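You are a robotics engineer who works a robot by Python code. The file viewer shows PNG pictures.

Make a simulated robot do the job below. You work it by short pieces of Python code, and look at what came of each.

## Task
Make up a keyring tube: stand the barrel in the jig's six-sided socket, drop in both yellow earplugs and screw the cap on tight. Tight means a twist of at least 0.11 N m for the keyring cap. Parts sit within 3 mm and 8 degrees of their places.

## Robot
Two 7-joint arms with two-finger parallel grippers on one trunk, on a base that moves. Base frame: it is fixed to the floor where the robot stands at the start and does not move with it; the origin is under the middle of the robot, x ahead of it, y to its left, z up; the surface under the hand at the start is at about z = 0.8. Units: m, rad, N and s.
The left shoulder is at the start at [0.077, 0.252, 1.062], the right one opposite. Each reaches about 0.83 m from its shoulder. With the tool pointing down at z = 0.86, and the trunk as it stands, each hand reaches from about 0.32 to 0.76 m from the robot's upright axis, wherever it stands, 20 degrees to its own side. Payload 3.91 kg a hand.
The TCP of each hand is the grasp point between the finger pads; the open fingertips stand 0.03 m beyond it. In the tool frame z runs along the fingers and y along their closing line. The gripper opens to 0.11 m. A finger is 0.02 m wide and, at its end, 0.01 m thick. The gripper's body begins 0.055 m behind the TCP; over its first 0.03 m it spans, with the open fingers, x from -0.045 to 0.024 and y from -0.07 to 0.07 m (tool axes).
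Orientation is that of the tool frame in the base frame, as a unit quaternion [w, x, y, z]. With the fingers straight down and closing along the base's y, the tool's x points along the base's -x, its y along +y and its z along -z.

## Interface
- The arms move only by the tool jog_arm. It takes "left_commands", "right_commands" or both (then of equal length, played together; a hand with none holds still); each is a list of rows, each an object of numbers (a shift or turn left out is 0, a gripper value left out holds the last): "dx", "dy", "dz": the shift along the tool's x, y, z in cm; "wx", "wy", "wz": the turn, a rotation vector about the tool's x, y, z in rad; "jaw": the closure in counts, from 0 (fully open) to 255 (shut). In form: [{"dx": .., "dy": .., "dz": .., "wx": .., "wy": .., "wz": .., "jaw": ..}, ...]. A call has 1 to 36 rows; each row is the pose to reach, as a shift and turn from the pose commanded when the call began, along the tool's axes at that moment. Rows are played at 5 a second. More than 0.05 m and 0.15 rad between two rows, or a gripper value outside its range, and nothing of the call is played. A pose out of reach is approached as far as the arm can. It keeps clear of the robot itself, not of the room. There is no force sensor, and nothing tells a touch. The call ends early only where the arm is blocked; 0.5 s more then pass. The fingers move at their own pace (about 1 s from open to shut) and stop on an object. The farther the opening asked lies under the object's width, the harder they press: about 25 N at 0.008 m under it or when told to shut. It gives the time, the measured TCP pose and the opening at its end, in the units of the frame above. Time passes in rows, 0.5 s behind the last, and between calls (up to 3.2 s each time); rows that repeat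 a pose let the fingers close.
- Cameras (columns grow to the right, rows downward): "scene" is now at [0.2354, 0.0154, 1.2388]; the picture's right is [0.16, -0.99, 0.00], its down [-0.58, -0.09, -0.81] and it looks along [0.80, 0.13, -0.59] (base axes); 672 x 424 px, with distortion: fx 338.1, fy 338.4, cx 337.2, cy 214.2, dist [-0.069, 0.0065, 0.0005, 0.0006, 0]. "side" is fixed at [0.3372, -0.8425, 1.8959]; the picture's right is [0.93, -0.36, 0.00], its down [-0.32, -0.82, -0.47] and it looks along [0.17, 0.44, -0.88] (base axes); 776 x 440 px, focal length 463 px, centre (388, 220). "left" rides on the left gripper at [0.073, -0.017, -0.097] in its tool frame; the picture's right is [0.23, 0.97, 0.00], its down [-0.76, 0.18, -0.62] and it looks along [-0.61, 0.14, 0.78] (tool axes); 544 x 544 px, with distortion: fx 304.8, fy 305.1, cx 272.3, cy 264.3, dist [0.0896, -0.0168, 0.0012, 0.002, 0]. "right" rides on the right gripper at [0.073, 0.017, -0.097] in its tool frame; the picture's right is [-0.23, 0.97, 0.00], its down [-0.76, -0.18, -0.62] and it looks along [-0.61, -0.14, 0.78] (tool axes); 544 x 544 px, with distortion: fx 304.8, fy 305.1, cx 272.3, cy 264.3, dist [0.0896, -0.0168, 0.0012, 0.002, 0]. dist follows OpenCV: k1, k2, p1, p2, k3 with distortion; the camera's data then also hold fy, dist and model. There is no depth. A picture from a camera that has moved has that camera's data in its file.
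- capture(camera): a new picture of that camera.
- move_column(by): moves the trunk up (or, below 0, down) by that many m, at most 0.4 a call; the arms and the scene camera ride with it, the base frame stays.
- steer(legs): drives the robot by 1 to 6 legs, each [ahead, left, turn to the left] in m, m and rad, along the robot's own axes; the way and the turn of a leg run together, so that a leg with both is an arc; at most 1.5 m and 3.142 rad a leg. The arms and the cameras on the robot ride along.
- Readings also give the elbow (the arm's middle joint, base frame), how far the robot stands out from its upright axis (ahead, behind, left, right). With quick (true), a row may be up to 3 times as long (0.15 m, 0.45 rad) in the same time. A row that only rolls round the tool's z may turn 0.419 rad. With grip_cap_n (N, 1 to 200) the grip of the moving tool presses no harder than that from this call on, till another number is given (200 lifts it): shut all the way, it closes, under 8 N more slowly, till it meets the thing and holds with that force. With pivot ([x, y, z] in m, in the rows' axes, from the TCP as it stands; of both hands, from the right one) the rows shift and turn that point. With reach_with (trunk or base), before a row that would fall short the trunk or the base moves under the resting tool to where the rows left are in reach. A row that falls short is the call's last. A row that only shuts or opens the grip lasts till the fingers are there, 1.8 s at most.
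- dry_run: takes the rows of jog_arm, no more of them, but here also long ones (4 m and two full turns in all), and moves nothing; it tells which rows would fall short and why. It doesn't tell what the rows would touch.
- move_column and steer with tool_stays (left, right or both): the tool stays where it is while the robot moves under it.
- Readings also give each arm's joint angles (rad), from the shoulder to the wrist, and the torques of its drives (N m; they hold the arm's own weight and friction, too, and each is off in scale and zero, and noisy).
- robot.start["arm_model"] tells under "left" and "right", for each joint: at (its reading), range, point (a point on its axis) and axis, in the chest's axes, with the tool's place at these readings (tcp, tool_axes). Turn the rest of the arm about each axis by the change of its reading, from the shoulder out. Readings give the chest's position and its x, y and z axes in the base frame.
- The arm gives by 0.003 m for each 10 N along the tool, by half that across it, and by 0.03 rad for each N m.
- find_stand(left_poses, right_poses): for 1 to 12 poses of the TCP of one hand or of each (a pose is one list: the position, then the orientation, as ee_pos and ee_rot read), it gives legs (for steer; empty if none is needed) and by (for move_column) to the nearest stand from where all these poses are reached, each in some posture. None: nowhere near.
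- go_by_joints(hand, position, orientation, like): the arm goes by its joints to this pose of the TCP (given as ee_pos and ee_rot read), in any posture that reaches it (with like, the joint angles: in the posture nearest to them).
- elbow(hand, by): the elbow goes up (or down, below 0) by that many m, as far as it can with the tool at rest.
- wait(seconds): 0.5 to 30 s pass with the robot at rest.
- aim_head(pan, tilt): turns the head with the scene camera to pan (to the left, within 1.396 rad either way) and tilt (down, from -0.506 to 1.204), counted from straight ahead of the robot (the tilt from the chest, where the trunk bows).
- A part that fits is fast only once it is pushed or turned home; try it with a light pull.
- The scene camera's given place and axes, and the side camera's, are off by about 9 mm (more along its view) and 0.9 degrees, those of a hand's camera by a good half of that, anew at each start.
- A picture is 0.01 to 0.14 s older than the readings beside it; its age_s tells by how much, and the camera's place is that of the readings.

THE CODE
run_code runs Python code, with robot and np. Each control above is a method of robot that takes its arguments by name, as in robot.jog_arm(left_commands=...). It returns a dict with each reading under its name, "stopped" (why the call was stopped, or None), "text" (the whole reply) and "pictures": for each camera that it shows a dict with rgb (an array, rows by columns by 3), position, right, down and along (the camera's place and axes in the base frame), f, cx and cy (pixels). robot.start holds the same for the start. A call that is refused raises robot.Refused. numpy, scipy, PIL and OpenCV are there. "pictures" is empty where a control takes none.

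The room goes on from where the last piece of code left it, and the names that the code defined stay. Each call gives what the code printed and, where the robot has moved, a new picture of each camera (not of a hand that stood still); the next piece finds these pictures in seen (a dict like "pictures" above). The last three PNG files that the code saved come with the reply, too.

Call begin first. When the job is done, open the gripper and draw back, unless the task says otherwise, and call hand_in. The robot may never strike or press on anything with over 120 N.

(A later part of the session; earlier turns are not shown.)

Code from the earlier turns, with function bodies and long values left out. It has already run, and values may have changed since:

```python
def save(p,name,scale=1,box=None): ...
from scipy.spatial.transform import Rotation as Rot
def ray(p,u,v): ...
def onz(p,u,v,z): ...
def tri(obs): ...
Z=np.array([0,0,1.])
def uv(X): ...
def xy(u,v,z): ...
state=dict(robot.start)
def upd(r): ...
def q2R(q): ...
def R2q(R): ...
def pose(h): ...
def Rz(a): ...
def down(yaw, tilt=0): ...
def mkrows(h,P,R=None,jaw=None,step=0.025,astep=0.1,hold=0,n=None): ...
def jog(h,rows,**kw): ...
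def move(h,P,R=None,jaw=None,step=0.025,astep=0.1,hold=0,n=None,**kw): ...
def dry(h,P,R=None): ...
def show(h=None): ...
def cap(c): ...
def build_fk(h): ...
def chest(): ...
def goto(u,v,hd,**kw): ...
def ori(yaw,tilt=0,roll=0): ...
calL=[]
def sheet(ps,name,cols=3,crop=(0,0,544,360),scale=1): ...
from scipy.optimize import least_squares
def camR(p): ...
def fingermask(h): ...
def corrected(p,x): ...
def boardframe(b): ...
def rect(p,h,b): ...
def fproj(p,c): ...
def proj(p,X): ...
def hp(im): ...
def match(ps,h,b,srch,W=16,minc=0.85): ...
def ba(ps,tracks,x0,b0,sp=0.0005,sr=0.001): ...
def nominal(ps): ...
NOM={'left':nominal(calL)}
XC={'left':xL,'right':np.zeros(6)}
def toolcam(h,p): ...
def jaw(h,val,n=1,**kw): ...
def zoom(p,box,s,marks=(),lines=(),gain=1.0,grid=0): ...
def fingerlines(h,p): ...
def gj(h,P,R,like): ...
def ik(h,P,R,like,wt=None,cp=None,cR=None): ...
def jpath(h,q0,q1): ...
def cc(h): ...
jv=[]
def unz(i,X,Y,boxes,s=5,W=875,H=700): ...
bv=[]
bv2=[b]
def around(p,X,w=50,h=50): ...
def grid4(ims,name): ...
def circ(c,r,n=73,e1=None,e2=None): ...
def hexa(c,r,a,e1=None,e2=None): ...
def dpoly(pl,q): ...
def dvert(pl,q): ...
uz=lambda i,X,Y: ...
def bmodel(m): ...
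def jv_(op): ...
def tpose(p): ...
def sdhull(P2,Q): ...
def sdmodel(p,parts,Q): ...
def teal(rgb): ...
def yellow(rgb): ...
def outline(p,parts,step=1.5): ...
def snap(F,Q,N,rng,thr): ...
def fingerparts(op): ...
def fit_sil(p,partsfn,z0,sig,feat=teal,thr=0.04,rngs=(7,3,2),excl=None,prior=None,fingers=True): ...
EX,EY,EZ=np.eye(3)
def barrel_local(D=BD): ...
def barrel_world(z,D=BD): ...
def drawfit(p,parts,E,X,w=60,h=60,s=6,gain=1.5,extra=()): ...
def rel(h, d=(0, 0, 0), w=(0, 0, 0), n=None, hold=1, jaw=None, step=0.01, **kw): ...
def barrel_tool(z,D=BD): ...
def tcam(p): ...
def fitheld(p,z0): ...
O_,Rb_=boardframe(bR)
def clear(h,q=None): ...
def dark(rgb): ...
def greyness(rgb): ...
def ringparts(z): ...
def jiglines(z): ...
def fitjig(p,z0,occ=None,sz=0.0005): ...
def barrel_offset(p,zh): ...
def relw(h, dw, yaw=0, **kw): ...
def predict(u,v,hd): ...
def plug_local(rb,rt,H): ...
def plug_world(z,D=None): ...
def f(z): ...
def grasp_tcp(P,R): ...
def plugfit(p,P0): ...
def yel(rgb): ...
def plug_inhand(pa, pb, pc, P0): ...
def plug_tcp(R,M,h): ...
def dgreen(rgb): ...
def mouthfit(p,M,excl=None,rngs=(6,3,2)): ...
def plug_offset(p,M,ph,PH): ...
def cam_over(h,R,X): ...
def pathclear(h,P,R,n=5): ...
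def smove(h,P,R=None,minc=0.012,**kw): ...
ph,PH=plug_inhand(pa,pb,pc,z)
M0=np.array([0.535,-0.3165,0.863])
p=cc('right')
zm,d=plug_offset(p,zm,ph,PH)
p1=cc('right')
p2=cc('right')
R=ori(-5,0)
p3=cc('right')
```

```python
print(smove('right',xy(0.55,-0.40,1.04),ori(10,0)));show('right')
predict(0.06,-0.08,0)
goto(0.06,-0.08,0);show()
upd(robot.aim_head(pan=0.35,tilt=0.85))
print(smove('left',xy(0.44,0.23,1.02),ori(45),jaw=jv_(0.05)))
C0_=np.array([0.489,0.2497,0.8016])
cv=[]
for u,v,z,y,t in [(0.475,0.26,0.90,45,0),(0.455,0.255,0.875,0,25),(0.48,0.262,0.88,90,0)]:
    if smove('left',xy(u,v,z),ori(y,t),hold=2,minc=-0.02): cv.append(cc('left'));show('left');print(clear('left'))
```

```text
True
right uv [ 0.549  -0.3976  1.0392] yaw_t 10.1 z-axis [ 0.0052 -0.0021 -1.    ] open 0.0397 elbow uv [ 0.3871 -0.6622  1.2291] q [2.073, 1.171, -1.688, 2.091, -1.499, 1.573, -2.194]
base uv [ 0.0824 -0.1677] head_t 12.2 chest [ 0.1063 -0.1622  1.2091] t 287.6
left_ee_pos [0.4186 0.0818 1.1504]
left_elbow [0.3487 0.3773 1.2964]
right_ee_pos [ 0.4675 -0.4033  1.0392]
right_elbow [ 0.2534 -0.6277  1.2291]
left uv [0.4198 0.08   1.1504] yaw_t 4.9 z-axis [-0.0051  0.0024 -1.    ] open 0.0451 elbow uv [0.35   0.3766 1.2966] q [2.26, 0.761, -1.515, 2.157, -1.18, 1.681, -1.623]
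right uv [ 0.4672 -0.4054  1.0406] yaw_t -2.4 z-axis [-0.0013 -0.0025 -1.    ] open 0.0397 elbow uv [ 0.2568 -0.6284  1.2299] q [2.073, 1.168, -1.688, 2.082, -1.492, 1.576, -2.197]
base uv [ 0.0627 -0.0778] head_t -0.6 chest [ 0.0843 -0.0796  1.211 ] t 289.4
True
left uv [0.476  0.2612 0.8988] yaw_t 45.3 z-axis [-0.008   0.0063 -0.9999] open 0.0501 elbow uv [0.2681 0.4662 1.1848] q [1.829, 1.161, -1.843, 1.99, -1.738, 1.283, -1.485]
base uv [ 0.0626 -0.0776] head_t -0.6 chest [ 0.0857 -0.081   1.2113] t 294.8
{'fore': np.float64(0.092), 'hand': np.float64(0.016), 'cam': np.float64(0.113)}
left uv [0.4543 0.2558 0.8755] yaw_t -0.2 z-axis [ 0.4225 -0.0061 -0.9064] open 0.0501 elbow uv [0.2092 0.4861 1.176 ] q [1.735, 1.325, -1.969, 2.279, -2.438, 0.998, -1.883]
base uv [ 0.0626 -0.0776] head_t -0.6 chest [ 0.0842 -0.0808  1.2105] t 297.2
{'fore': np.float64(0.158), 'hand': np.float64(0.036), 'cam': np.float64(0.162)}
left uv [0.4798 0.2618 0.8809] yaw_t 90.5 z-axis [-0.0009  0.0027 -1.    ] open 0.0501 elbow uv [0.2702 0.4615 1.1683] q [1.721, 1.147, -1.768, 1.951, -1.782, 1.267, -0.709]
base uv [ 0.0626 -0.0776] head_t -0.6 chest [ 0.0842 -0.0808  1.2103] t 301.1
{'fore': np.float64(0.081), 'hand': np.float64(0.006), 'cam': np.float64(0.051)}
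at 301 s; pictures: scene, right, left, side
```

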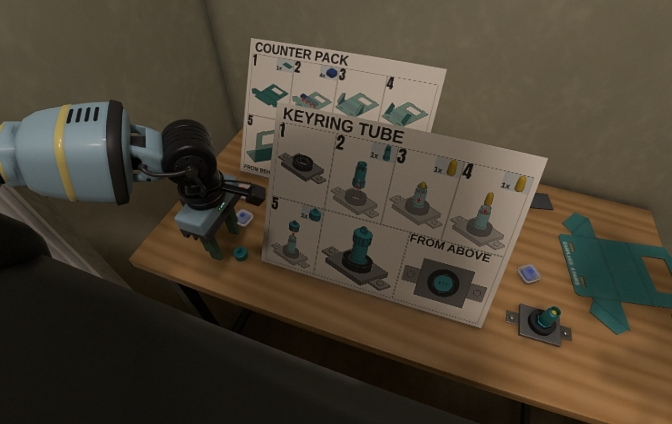

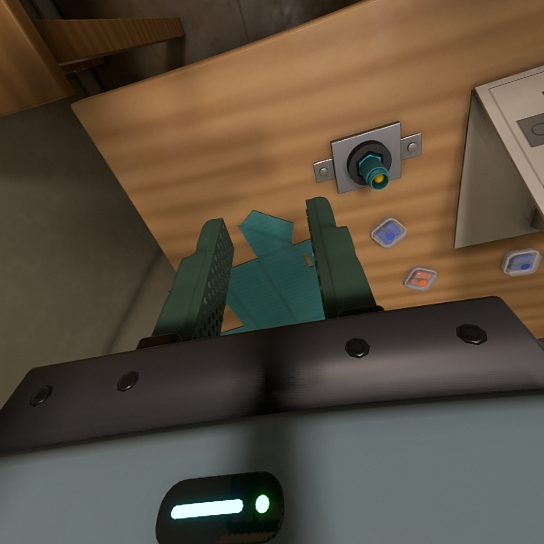

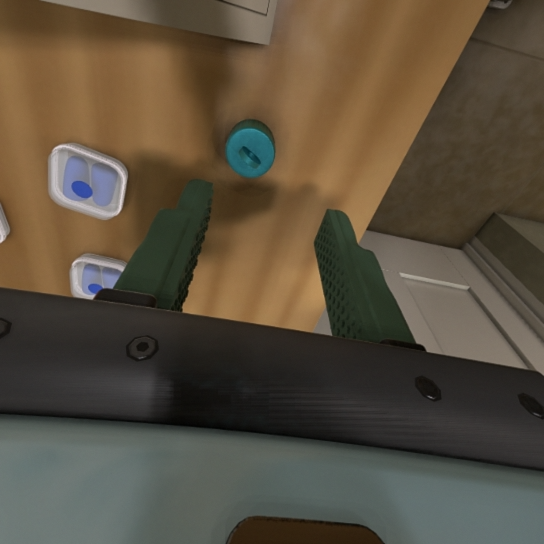

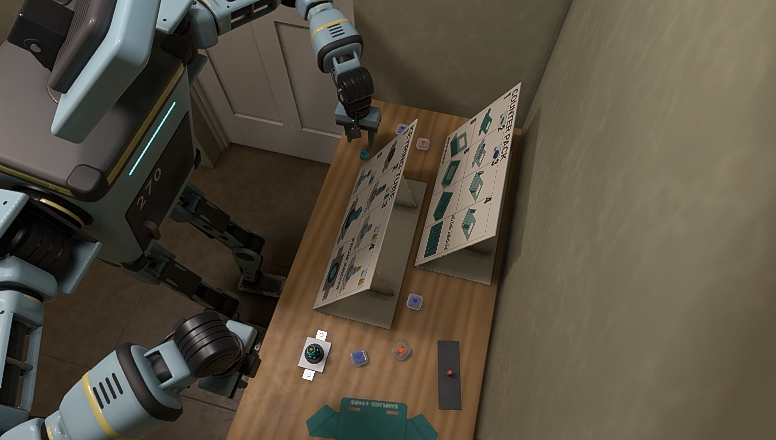

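```python
def tealin(rgb):
    a=rgb.astype(np.float32);return ((a[...,1]+a[...,2])/2-a[...,0])/70
CD=[0.013,0.015]
def cap_world(z,D=None):
    D=CD if D is None else D;c=xy(*z[:3]);return [np.vstack([circ(c,D[0]),circ(c+D[1]*Z,D[0])])]
Es=[]
for q in cv:
    z,sd,E,res=fit_sil(q,lambda z:cap_world(z[:3],z[3:]),np.r_[C0_,CD],np.array([0.005,0.005,0.0002,0.002,0.003]),feat=teal,thr=0.03,rngs=(8,4,2));Es.append(E);print(z,len(E),res)
def f(z):
    e=z[5:].reshape(-1,3);r=[]
    for i,q in enumerate(cv): r+=list(sdmodel(q,cap_world(z[:3]+e[i],z[3:5]),Es[i])/0.4*0.5)
    return np.r_[r,e.ravel()/0.0007,(z[2]-0.8016)/0.001]
s=least_squares(f,np.r_[C0_,CD,np.zeros(9)],x_scale=0.001,loss='cauchy');print(s.x)
C0_=s.x[:3];CD=list(s.x[3:5])
save(np.vstack([np.hstack([zoom(q,around(q,xy(*C0_)+0.01*Z,42,42),7,gain=1.6,grid=20) for q in cv]),np.hstack([drawfit(q,cap_world(C0_+s.x[5+3*i:8+3*i]),Es[i],xy(*C0_)+0.01*Z,42,42,s=7) for i,q in enumerate(cv)])]),'a.png')
```

```text
[0.4922 0.2486 0.8016 0.0127 0.014 ] 92 0.2505139968810497
[0.4901 0.2483 0.8016 0.0125 0.0146] 97 0.07083212815871506
[0.4912 0.2518 0.8016 0.0135 0.0014] 106 0.21465524657510696
[ 0.4914  0.2486  0.8013  0.0126  0.0145  0.0007  0.      0.0001 -0.0007 -0.0003 -0.0001  0.      0.0002 -0.0034]
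at 301 s; pictures: a.png
```

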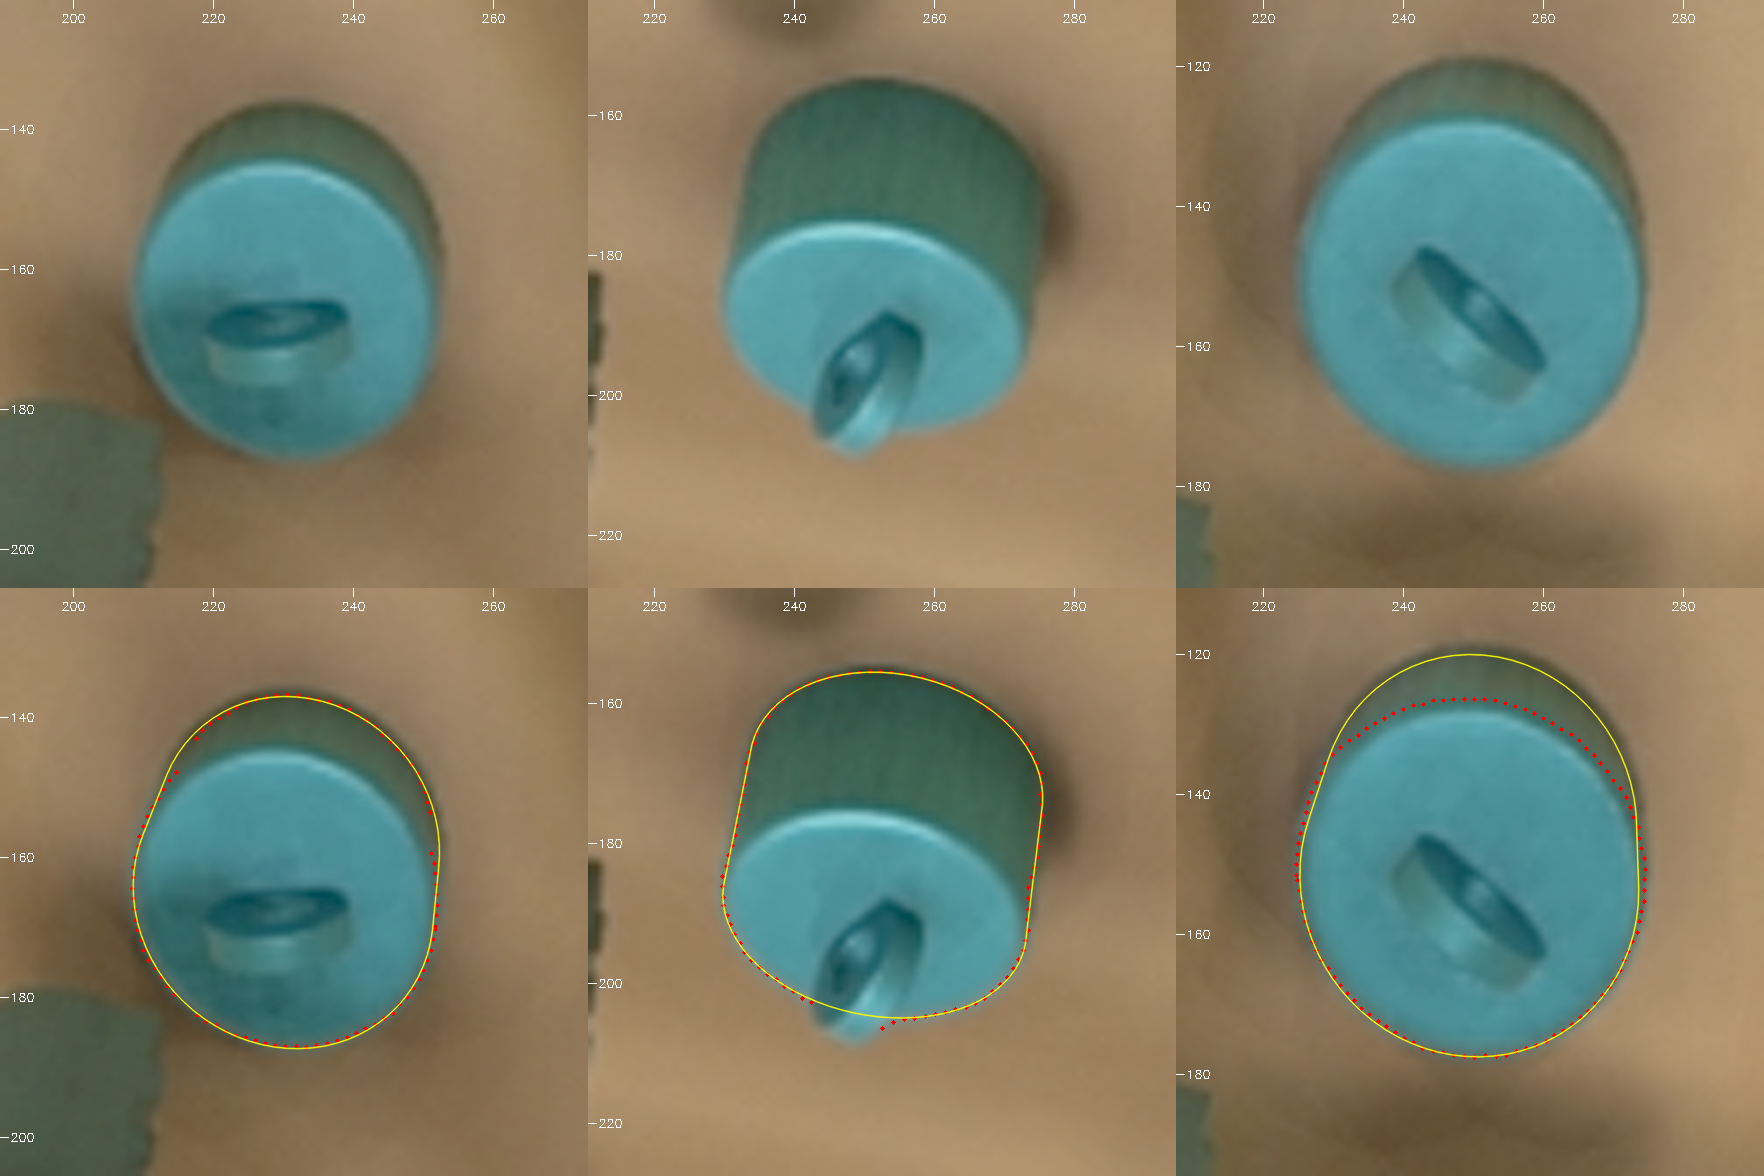

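```python
def captop(p,z0,r=0.0127,sig=(0.005,0.005,0.0001),**kw):
    return fit_sil(p,lambda z:[circ(xy(*z),r)],z0,np.array(sig),feat=tealin,thr=0.03,**kw)
ob=[]
for q in cv:
    z,sd,E,res=captop(q,C0_+[0,0,0.0148]);ob.append((q,*proj(q,xy(*z))[0]));print(z,len(E),res)
print(uv(tri(ob)[0]))
def handpts(h,P,R,op=0.04):
    pts=[[x,y,z] for x in np.linspace(-0.045,0.024,5) for y in np.linspace(-0.072,0.072,9) for z in(-0.055,-0.085)]
    pts+=[[x,y,z] for x in np.linspace(-0.06,0.035,5) for y in np.linspace(-0.065,0.065,9) for z in(-0.09,-0.12)]
    pts+=[[x,s*(op/2+y),z] for x in(-0.012,0.012) for s in(1,-1) for y,z in((0.011,0.03),(0.017,0.013),(0.025,-0.055))]
    c=NOM[h][0];pts+=[c+[0.008,0,-0.012]+0.03*np.array(a)/np.linalg.norm(a) for a in np.ndindex(3,3,3) if a!=(1,1,1) for a in [np.array(a)-1]]
    return np.array(P)+np.array(pts)@R.T
bs,bt=np.meshgrid(np.linspace(-0.21,0.215,100),np.linspace(-0.02,0.305,80))
from scipy.spatial import cKDTree
BT=cKDTree((O_+bs[...,None]*Rb_[:,0]+bt[...,None]*Rb_[:,1]).reshape(-1,3))
def handclear(h,P,R,op=0.04): return round(float(BT.query(handpts(h,P,R,op))[0].min()),3)
for y in(0,90,100,160,170,180,190): print(y,handclear('left',xy(*C0_)+0.0325*Z,ori(y)),end='; ')
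print([ (y,handclear('left',xy(0.44,0.30,0.92),ori(y))) for y in range(90,190,15)])
print([ (y,handclear('left',xy(0.535,-0.316,0.885),ori(y))) for y in range(-90,280,30)])
smove('left',xy(0.44,0.30,0.92),ori(90),minc=-0.02)
smove('left',xy(0.44,0.30,0.92),ori(180),minc=-0.02);show('left')
```

```text
[0.4919 0.2485 0.816 ] 89 0.013369710246874049
[0.4903 0.2482 0.816 ] 72 0.24572964035656722
[0.4913 0.2475 0.816 ] 106 0.5371294613502764
[0.4917 0.2483 0.8151]
0 0.003; 90 0.005; 100 0.014; 160 0.005; 170 0.004; 180 0.003; 190 0.008; [(90, 0.095), (105, 0.098), (120, 0.083), (135, 0.078), (150, 0.081), (165, 0.091), (180, 0.097)]
[(-90, 0.048), (-60, 0.041), (-30, 0.033), (0, 0.03), (30, 0.034), (60, 0.054), (90, 0.042), (120, 0.026), (150, 0.033), (180, 0.031), (210, 0.017), (240, 0.017), (270, 0.048)]
left uv [0.4406 0.3013 0.9223] yaw_t 180.2 z-axis [ 0.  0. -1.] open 0.0501 elbow uv [0.2035 0.4898 1.1826] q [1.754, 1.358, -1.7, 2.101, -1.74, 1.349, 0.777]
base uv [ 0.0626 -0.0776] head_t -0.6 chest [ 0.0852 -0.0806  1.2088] t 305.8
at 306 s; pictures: scene, left, side
```

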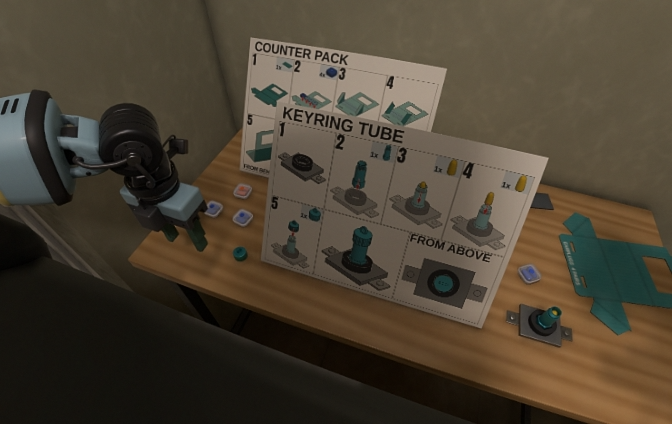

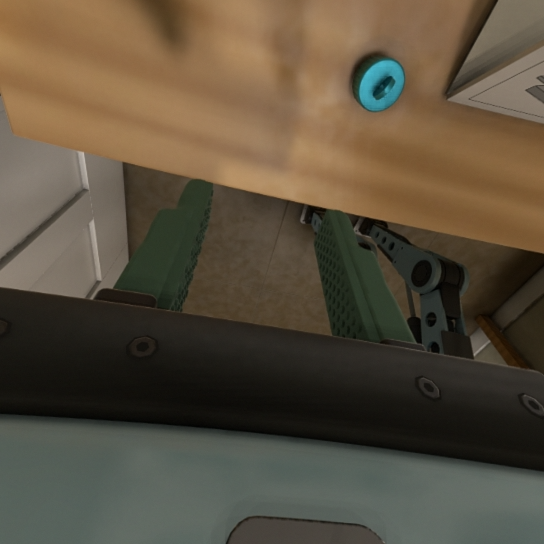

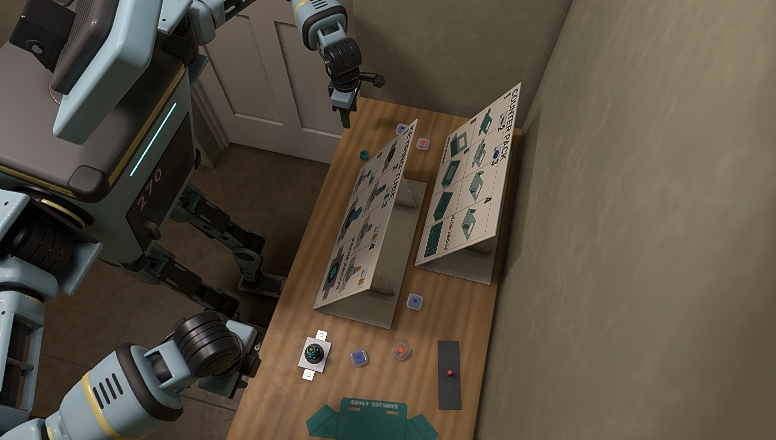

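```python
p=cc('left');cv.append(p)
print('corner',uv(tri([(p,447,98),(cv[2],269.5,43.5)])[0]),uv(onz(p,447,98,0.805)))
for px in((470,83),(500,68),(543,47)):
    o,w=ray(p,*px);t=((O_-o)@Rb_[:,2])/(w@Rb_[:,2]);print('edge',uv(o+t*w))
print('base edge',uv(onz(p,448,92,0.802)),uv(onz(p,497,0,0.802)))
def parts_clear(P,R,op):
    X=handpts('left',P,R,op);d=BT.query(X)[0];return dict(body=d[:90].min().round(3),wide=d[90:180].min().round(3),fing=d[180:192].min().round(3),cam=d[192:].min().round(3))
for y in(90,100,110,120,130,140,150,160,180,200,215): print(y,{k:float(v) for k,v in parts_clear(xy(*C0_)+0.0325*Z,ori(y),0.034).items()})
sc=cap('scene');P,R=pose('left')
save(np.hstack([zoom(sc,(90,90,250,270),5,gain=1.8),zoom(sc,(90,90,250,270),5,gain=1.8,marks=proj(sc,handpts('left',P,R,0.05)))]),'a.png')
sd_=cap('side')
save(np.hstack([zoom(sd_,(310,30,410,140),8,gain=1.8),zoom(sd_,(310,30,410,140),8,gain=1.8,marks=proj(sd_,handpts('left',P,R,0.05)))]),'b.png')
```

```text
corner [0.4925 0.203  0.8057] [0.4929 0.2026 0.805 ]
edge [0.5027 0.2052 0.8235]
edge [0.5112 0.204  0.8381]
edge [0.5204 0.2024 0.8541]
base edge [0.4956 0.2023 0.802 ] [0.5362 0.2035 0.802 ]
90 {'body': 0.015, 'wide': 0.005, 'fing': 0.027, 'cam': 0.026}
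100 {'body': 0.023, 'wide': 0.016, 'fing': 0.033, 'cam': 0.014}
110 {'body': 0.029, 'wide': 0.025, 'fing': 0.027, 'cam': 0.004}
120 {'body': 0.033, 'wide': 0.032, 'fing': 0.022, 'cam': 0.001}
130 {'body': 0.035, 'wide': 0.037, 'fing': 0.017, 'cam': 0.002}
140 {'body': 0.035, 'wide': 0.04, 'fing': 0.012, 'cam': 0.003}
150 {'body': 0.034, 'wide': 0.04, 'fing': 0.009, 'cam': 0.002}
160 {'body': 0.031, 'wide': 0.038, 'fing': 0.008, 'cam': 0.005}
180 {'body': 0.022, 'wide': 0.03, 'fing': 0.005, 'cam': 0.025}
200 {'body': 0.002, 'wide': 0.012, 'fing': 0.009, 'cam': 0.054}
215 {'body': 0.002, 'wide': 0.006, 'fing': 0.004, 'cam': 0.074}
at 306 s; pictures: a.png, b.png
```

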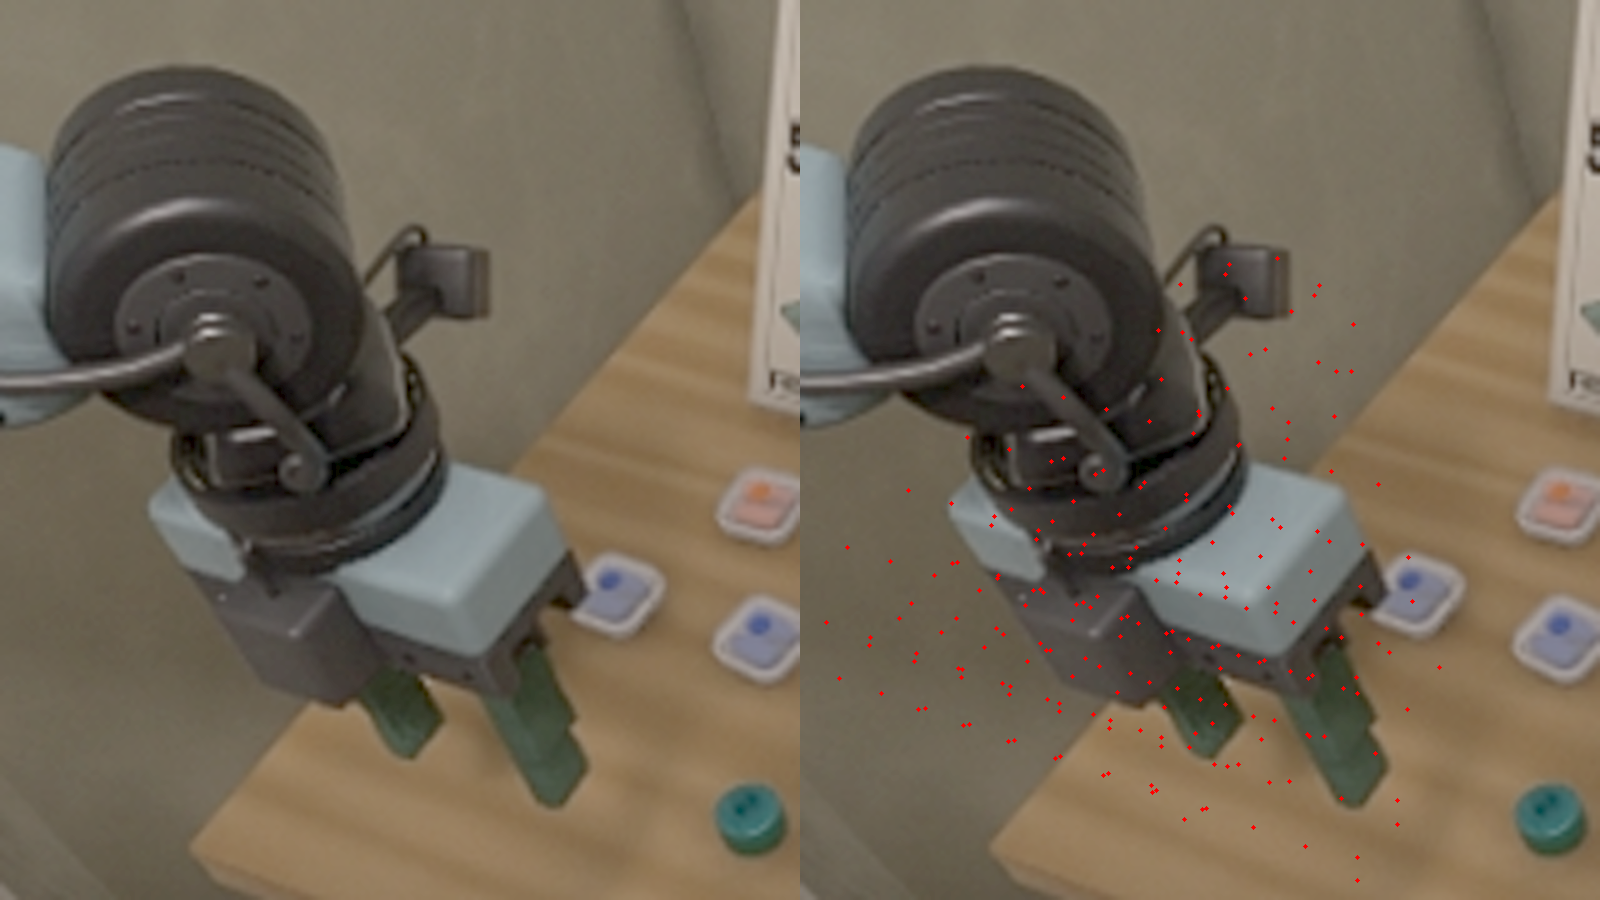

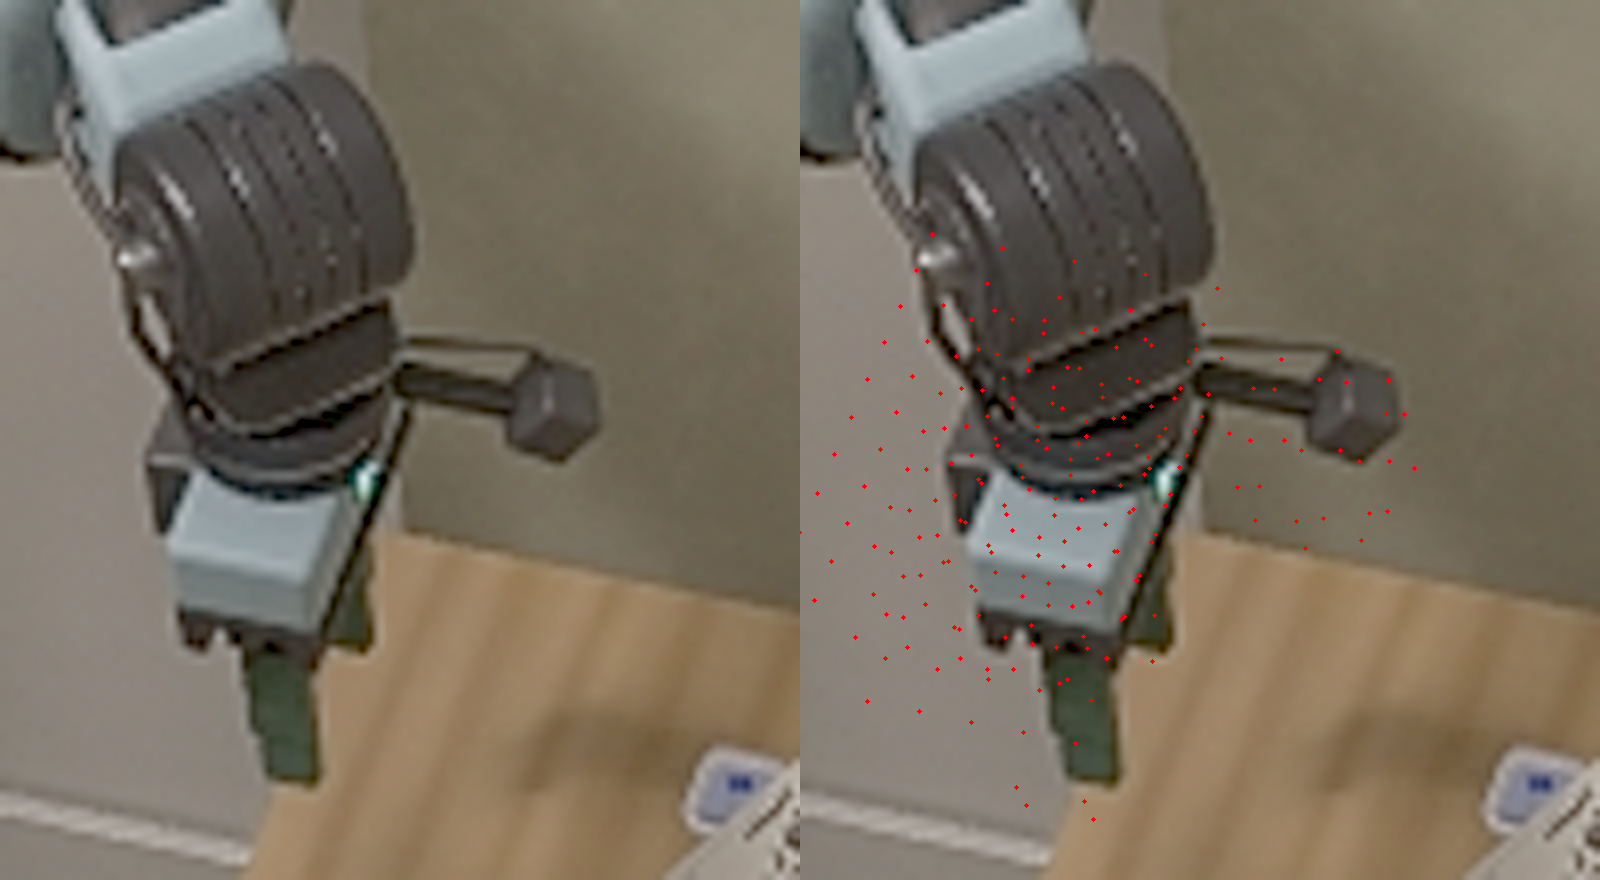

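```python
q=jv[0];print('right corner',uv(onz(q,706/1.6,182/1.6,0.806)))
bs,bt=np.meshgrid(np.linspace(-0.203,0.223,100),np.linspace(-0.015,0.305,80))
BOARD=(O_+bs[...,None]*Rb_[:,0]+bt[...,None]*Rb_[:,1]).reshape(-1,3);BT=cKDTree(BOARD);BOARD=BOARD[::3]
z,sd,E,res=captop(p,C0_+[0,0,0.0148]);ob.append((p,*proj(p,xy(*z))[0]));CT=uv(tri(ob)[0]);print(CT)
CB=np.array([CT[0],CT[1],0.8013])
smove('left',xy(*CB)+0.07*Z,ori(180),jaw=jv_(0.036),hold=3,minc=-0.04,step=0.015);show('left')
def capfit(p,z0):
    z,sd,E,res=captop(p,z0);tp,tR=tpose(p);c=tR.T@(xy(*z)-tp);print('cap top',z,len(E),res,'in tool (mm)',c*1000,'tool z',uv(tR[:,2]))
    save(drawfit(p,cap_world(z-[0,0,CD[1]]),E,xy(*z),90,65,extra=fingerlines(p['h'],p)),'a.png');return z,c
p=cc('left');z,c=capfit(p,[CT[0],CT[1],0.816])
```

```text
right corner [ 0.4959 -0.2159  0.806 ]
[0.4912 0.2479 0.816 ]
left uv [0.4916 0.2477 0.8683] yaw_t 179.9 z-axis [ 0.0012 -0.0038 -1.    ] open 0.0357 elbow uv [0.2822 0.4538 1.1586] q [1.695, 1.091, -1.756, 1.911, -1.794, 1.255, 0.869]
base uv [ 0.0626 -0.0776] head_t -0.6 chest [ 0.0856 -0.0806  1.2085] t 307.7
cap top [0.4925 0.2486 0.8159] 101 0.2719204537422195 in tool (mm) [ 3.6061 -0.4385 52.7571] tool z [ 0.0021 -0.003  -1.    ]
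at 308 s; pictures: scene, left, side, a.png
```

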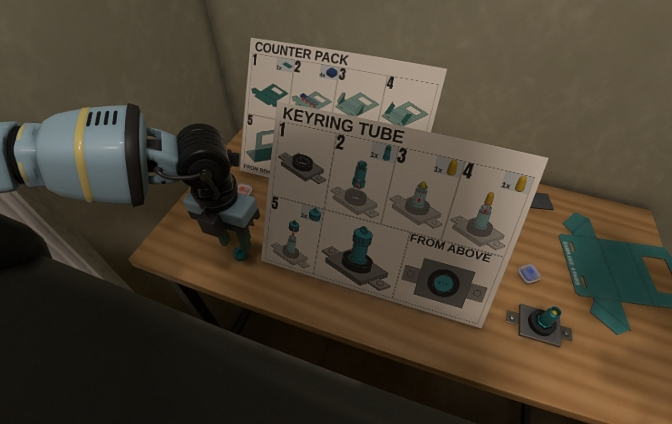

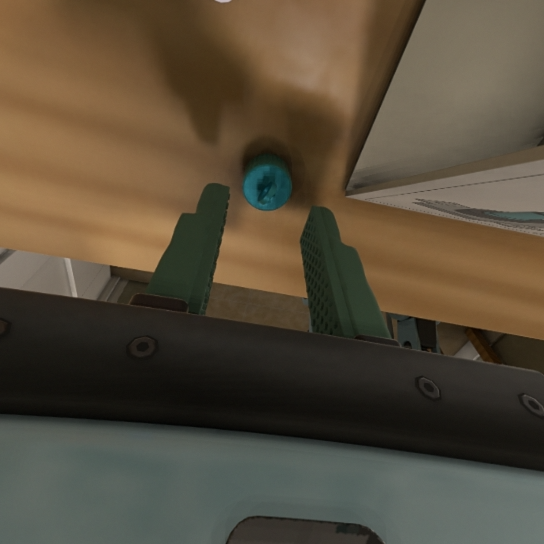

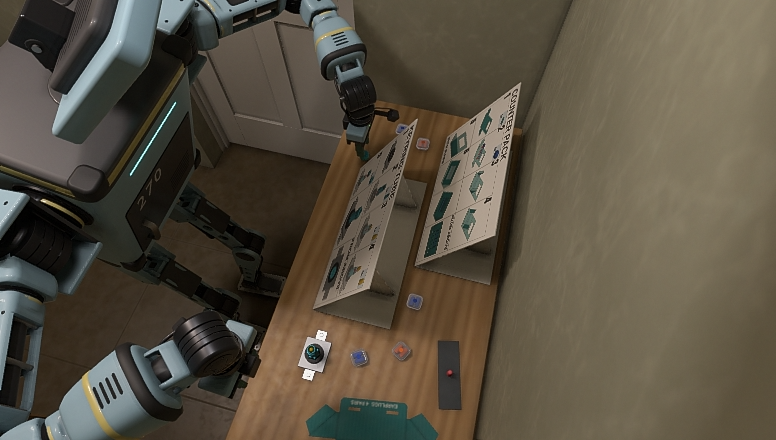

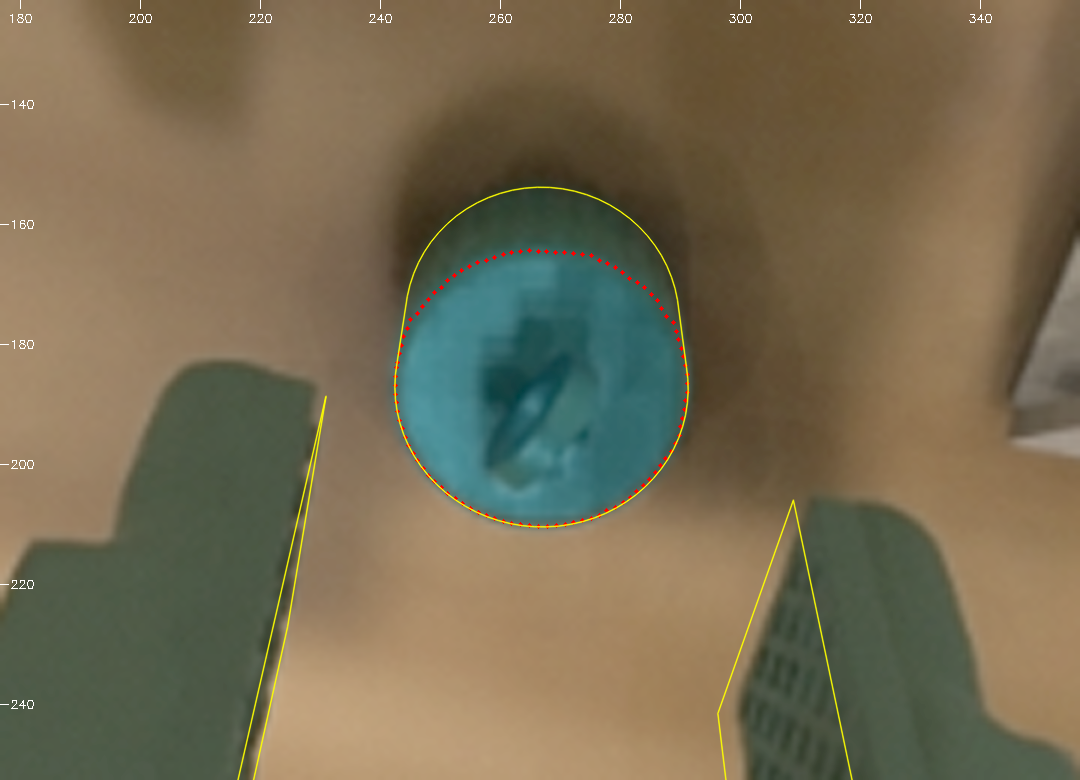

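```python
def uncorr(p):
    x=XC[p['h']];R=camR(p)@Rot.from_rotvec(x[3:]).as_matrix().T;return p['position']-R@x[:3],R
data=[(q['position'],q['tp'],q['tR']) for q in calL]+[(uncorr(q)[0],q['tp'],q['tR']) for q in bv+bv2+cv+[p]]
A=np.vstack([np.hstack([R,-np.eye(3)]) for c_,t_,R in data]);y=np.concatenate([c_-t_ for c_,t_,R in data])
A=np.vstack([A,[0,0,1,0,0,0]]);y=np.r_[y,-0.097]
sol=np.linalg.lstsq(A,y,rcond=None)[0];print('cam in tool',sol[:3],'tcp reading bias',uv(sol[3:]),'rms',np.std(A@sol-y))
# direct: roll the tool over the cap and see about which point the cap top turns
smove('left',xy(*CB)+0.105*Z,ori(180),hold=2,minc=-0.04)
print([ (y,handclear('left',xy(*CB)+0.105*Z,ori(y))) for y in range(0,190,20)])
```

```text
cam in tool [ 0.0729 -0.017  -0.097 ] tcp reading bias [ 0.0015 -0.0001  0.    ] rms 0.0006904319481794849
[(0, 0.03), (20, 0.021), (40, 0.021), (60, 0.027), (80, 0.023), (100, 0.037), (120, 0.029), (140, 0.014), (160, 0.02), (180, 0.03)]
at 309 s; pictures: scene, left, side
```

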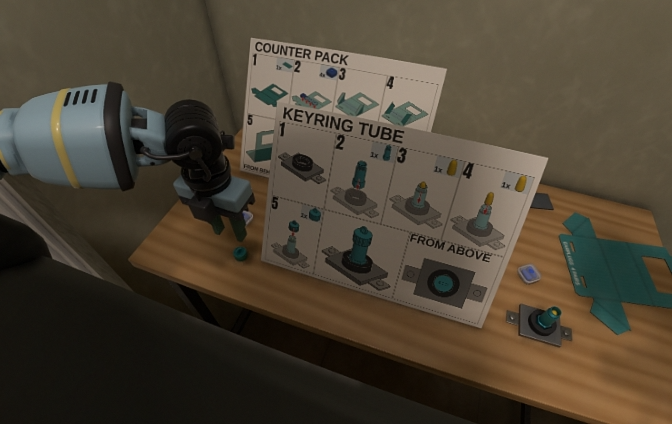

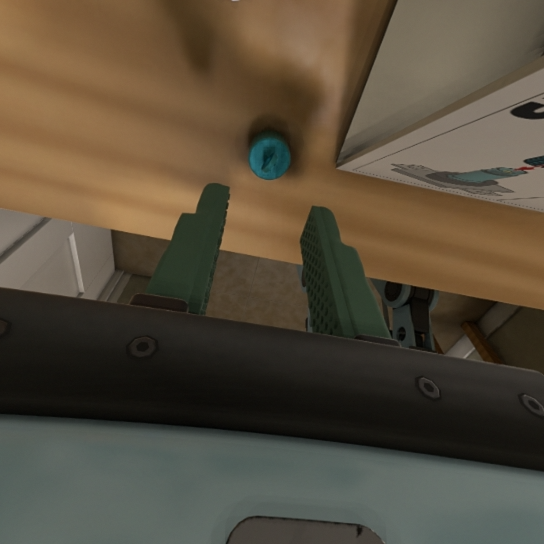

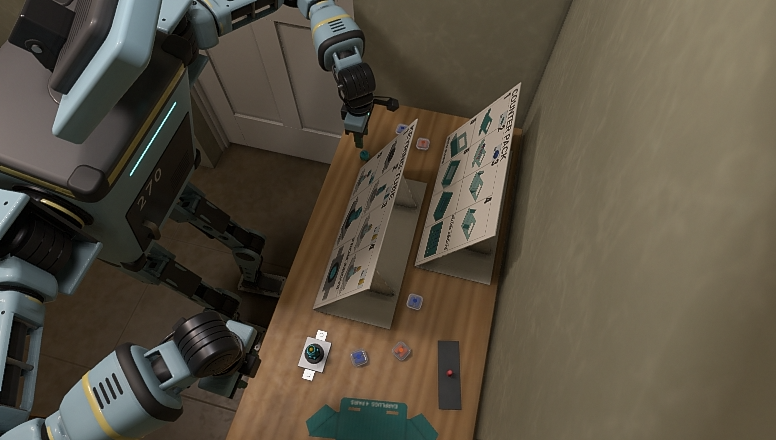

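```python
NOM['left']=(np.array([0.073,-0.017,-0.097]),NOM['left'][1])
p=cc('left');z,c=capfit(p,[CT[0],CT[1],0.816])
rel('left',(c[0]-0.0004,c[1]-0.0001,c[2]-0.048),hold=2)
p=cc('left');z,c=capfit(p,z)
rel('left',(c[0]-0.0004,c[1]-0.0001,c[2]-0.026),hold=2,step=0.006)
p=cc('left');z,c=capfit(p,z);show('left')
```

```text
cap top [0.4918 0.247  0.816 ] 88 0.21980383582197785 in tool (mm) [ 3.4923  0.1325 92.197 ] tool z [ 0.001  -0.0025 -1.    ]
cap top [0.4915 0.2484 0.816 ] 101 0.25015315243828 in tool (mm) [-1.2152 -0.11   47.391 ] tool z [ 0.0011 -0.0015 -1.    ]
cap top [0.4933 0.2483 0.8159] 112 0.4676313487303872 in tool (mm) [ 1.1672 -0.7708 25.2631] tool z [ 0.0028 -0.0018 -1.    ]
left uv [0.4918 0.2476 0.8413] yaw_t 179.8 z-axis [ 0.0012 -0.0038 -1.    ] open 0.0357 elbow uv [0.2866 0.4474 1.1504] q [1.635, 1.059, -1.772, 1.857, -1.829, 1.199, 0.864]
base uv [ 0.0626 -0.0776] head_t -0.6 chest [ 0.0831 -0.082   1.2121] t 311.7
at 312 s; pictures: scene, left, side, a.png
```

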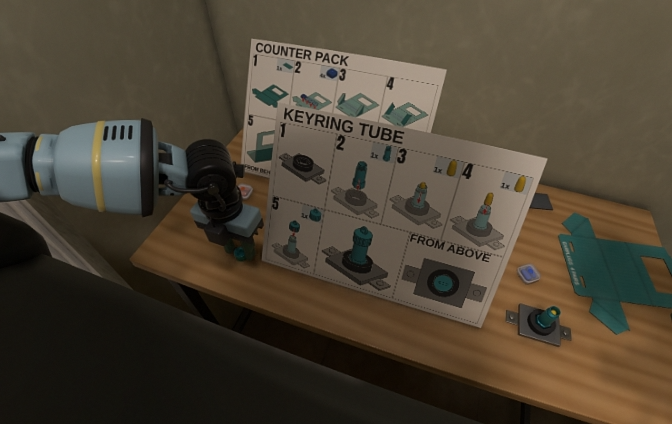

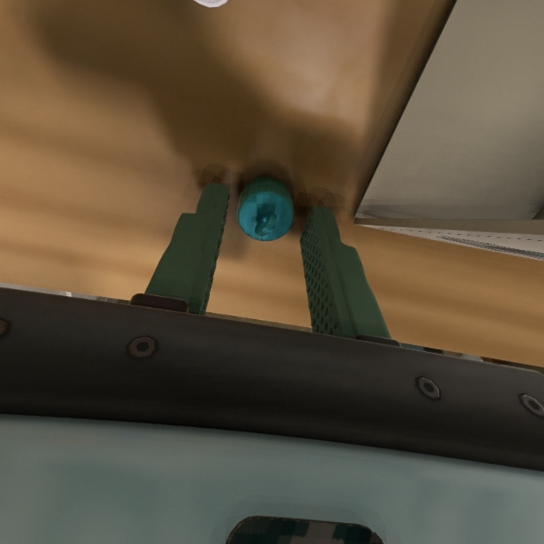

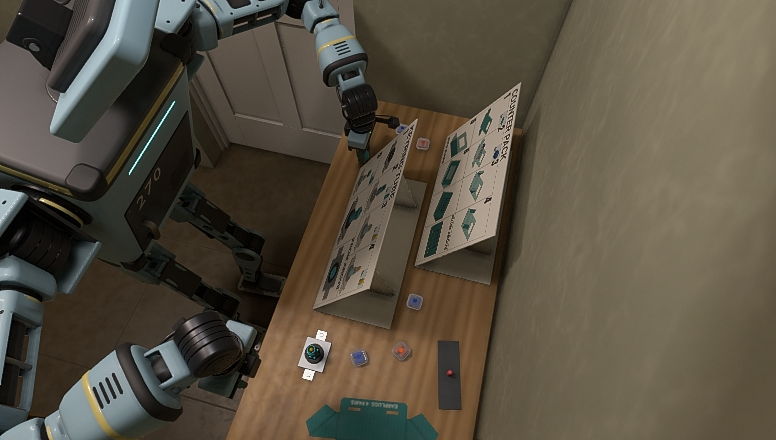

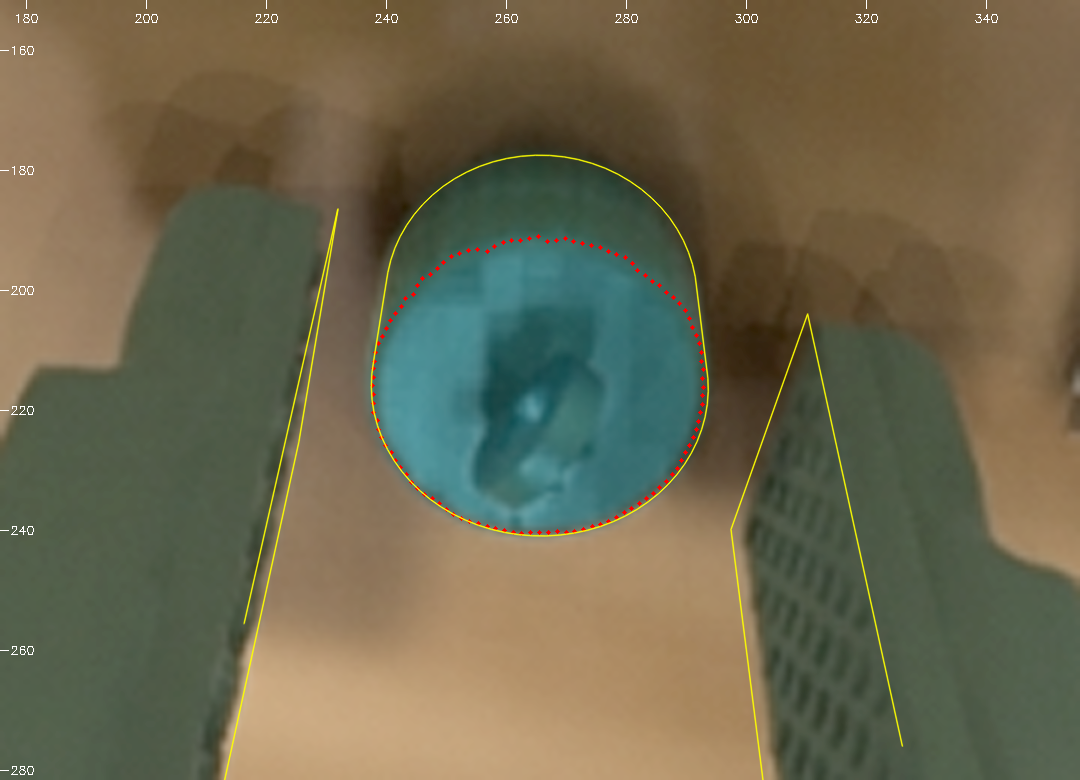

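```python
rel('left',(0.0006,-0.0006,0.0072),hold=3,step=0.003,jaw=jv_(0.032))
pa=cc('left');z,c=capfit(pa,z);show('left');print(state['left_joint torques'])
```

```text
cap top [0.492  0.2482 0.8158] 99 0.24887603810769124 in tool (mm) [ 0.5615  1.0889 18.6496] tool z [-0.0001  0.0023 -1.    ]
left uv [0.4933 0.2498 0.8338] yaw_t 179.7 z-axis [ 0.0007  0.0044 -1.    ] open 0.032 elbow uv [0.2905 0.4431 1.146 ] q [1.621, 1.051, -1.775, 1.841, -1.84, 1.189, 0.862]
base uv [ 0.0626 -0.0776] head_t -0.6 chest [ 0.0831 -0.082   1.2121] t 313.0
[8.39, 1.7, 5.55, 0.92, -0.05, 0.18, 0.29]
at 313 s; pictures: scene, left, side, a.png
```

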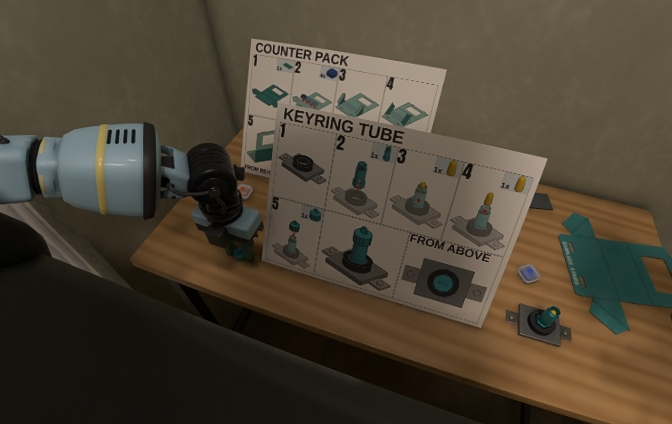

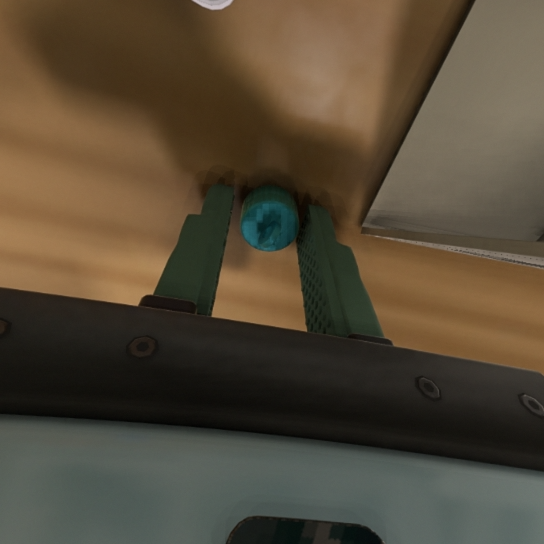

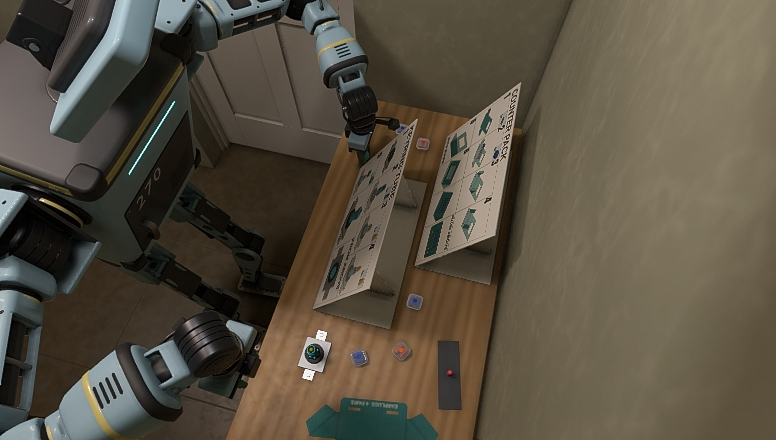

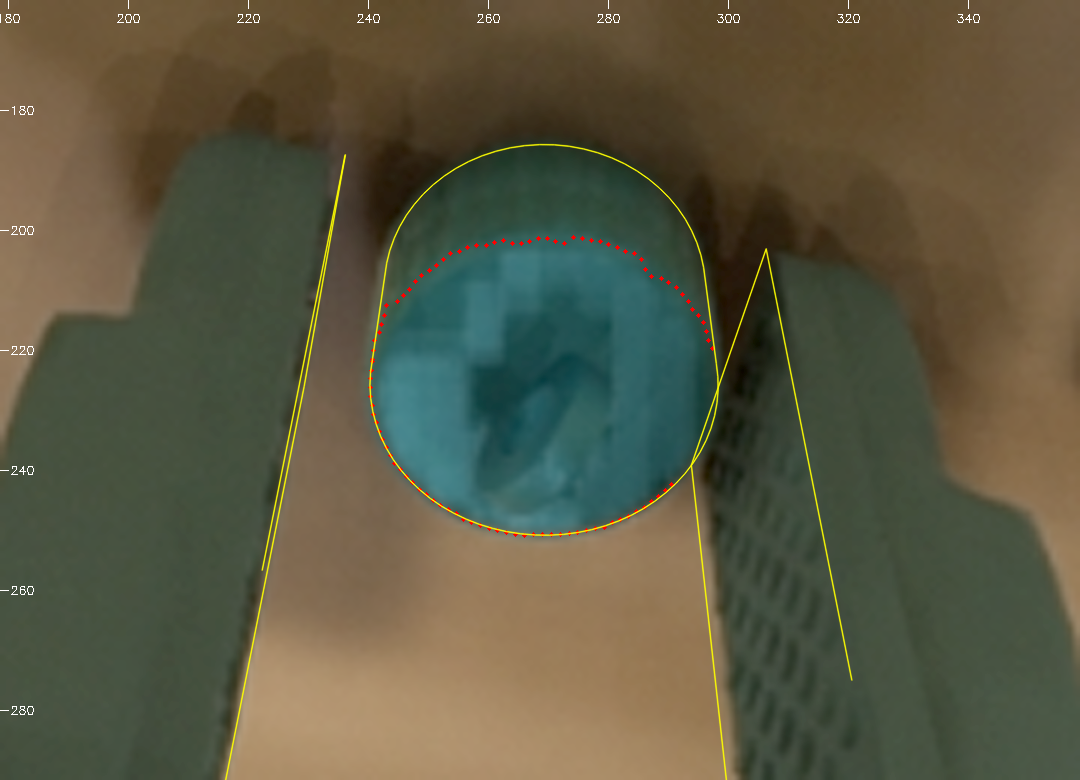

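```python
jog('left',[dict(jaw=255)]*8,grip_cap_n=6);print(state['left_opening'])
jog('left',[dict(jaw=255)]*3,grip_cap_n=14);print(state['left_opening'])
pb=cc('left')
relw('left',(0,0,0.012),hold=0,step=0.004)
relw('left',(-0.03,0.025,0.06),hold=2,step=0.012);show('left')
pc=cc('left')
def cap_tool(z):
    R=Rot.from_rotvec([z[3],z[4],0]).as_matrix();return [z[:3]+np.vstack([circ([0,0,0],CD[0],73,EX,EY),circ([0,0,CD[1]],CD[0],73,EX,EY)])@R.T]
def capheld(p,z0,sig=(0.003,0.003,0.0003,0.004,0.01)):
    q=tcam(p);return fit_sil(q,cap_tool,z0,np.array(sig),feat=teal,thr=0.02,rngs=(3,2))
zc,sd,E,res=capheld(pc,np.r_[c,0,0]*[1,0,1,1,1]);print(zc[:3]*1000,np.degrees(zc[3:]),len(E),res)
save(np.hstack([zoom(q,(220,170,320,270),6,gain=1.7,grid=20) for q in(pb,pc)]+[drawfit(tcam(pc),cap_tool(zc),E,zc[:3]+[0,0,0.007],50,50)]),'a.png')
```

```text
0.0252
0.0247
left uv [0.4629 0.2747 0.9057] yaw_t 179.7 z-axis [-0.0012  0.0038 -1.    ] open 0.0247 elbow uv [0.2413 0.4757 1.1754] q [1.717, 1.234, -1.705, 2.035, -1.768, 1.328, 0.834]
base uv [ 0.0626 -0.0776] head_t -0.6 chest [ 0.0831 -0.0819  1.2121] t 318.9
[ 0.2817 -0.1306 18.4506] [ 0.0144 -0.0565] 75 0.24293208341616385
at 319 s; pictures: scene, left, side, a.png
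```

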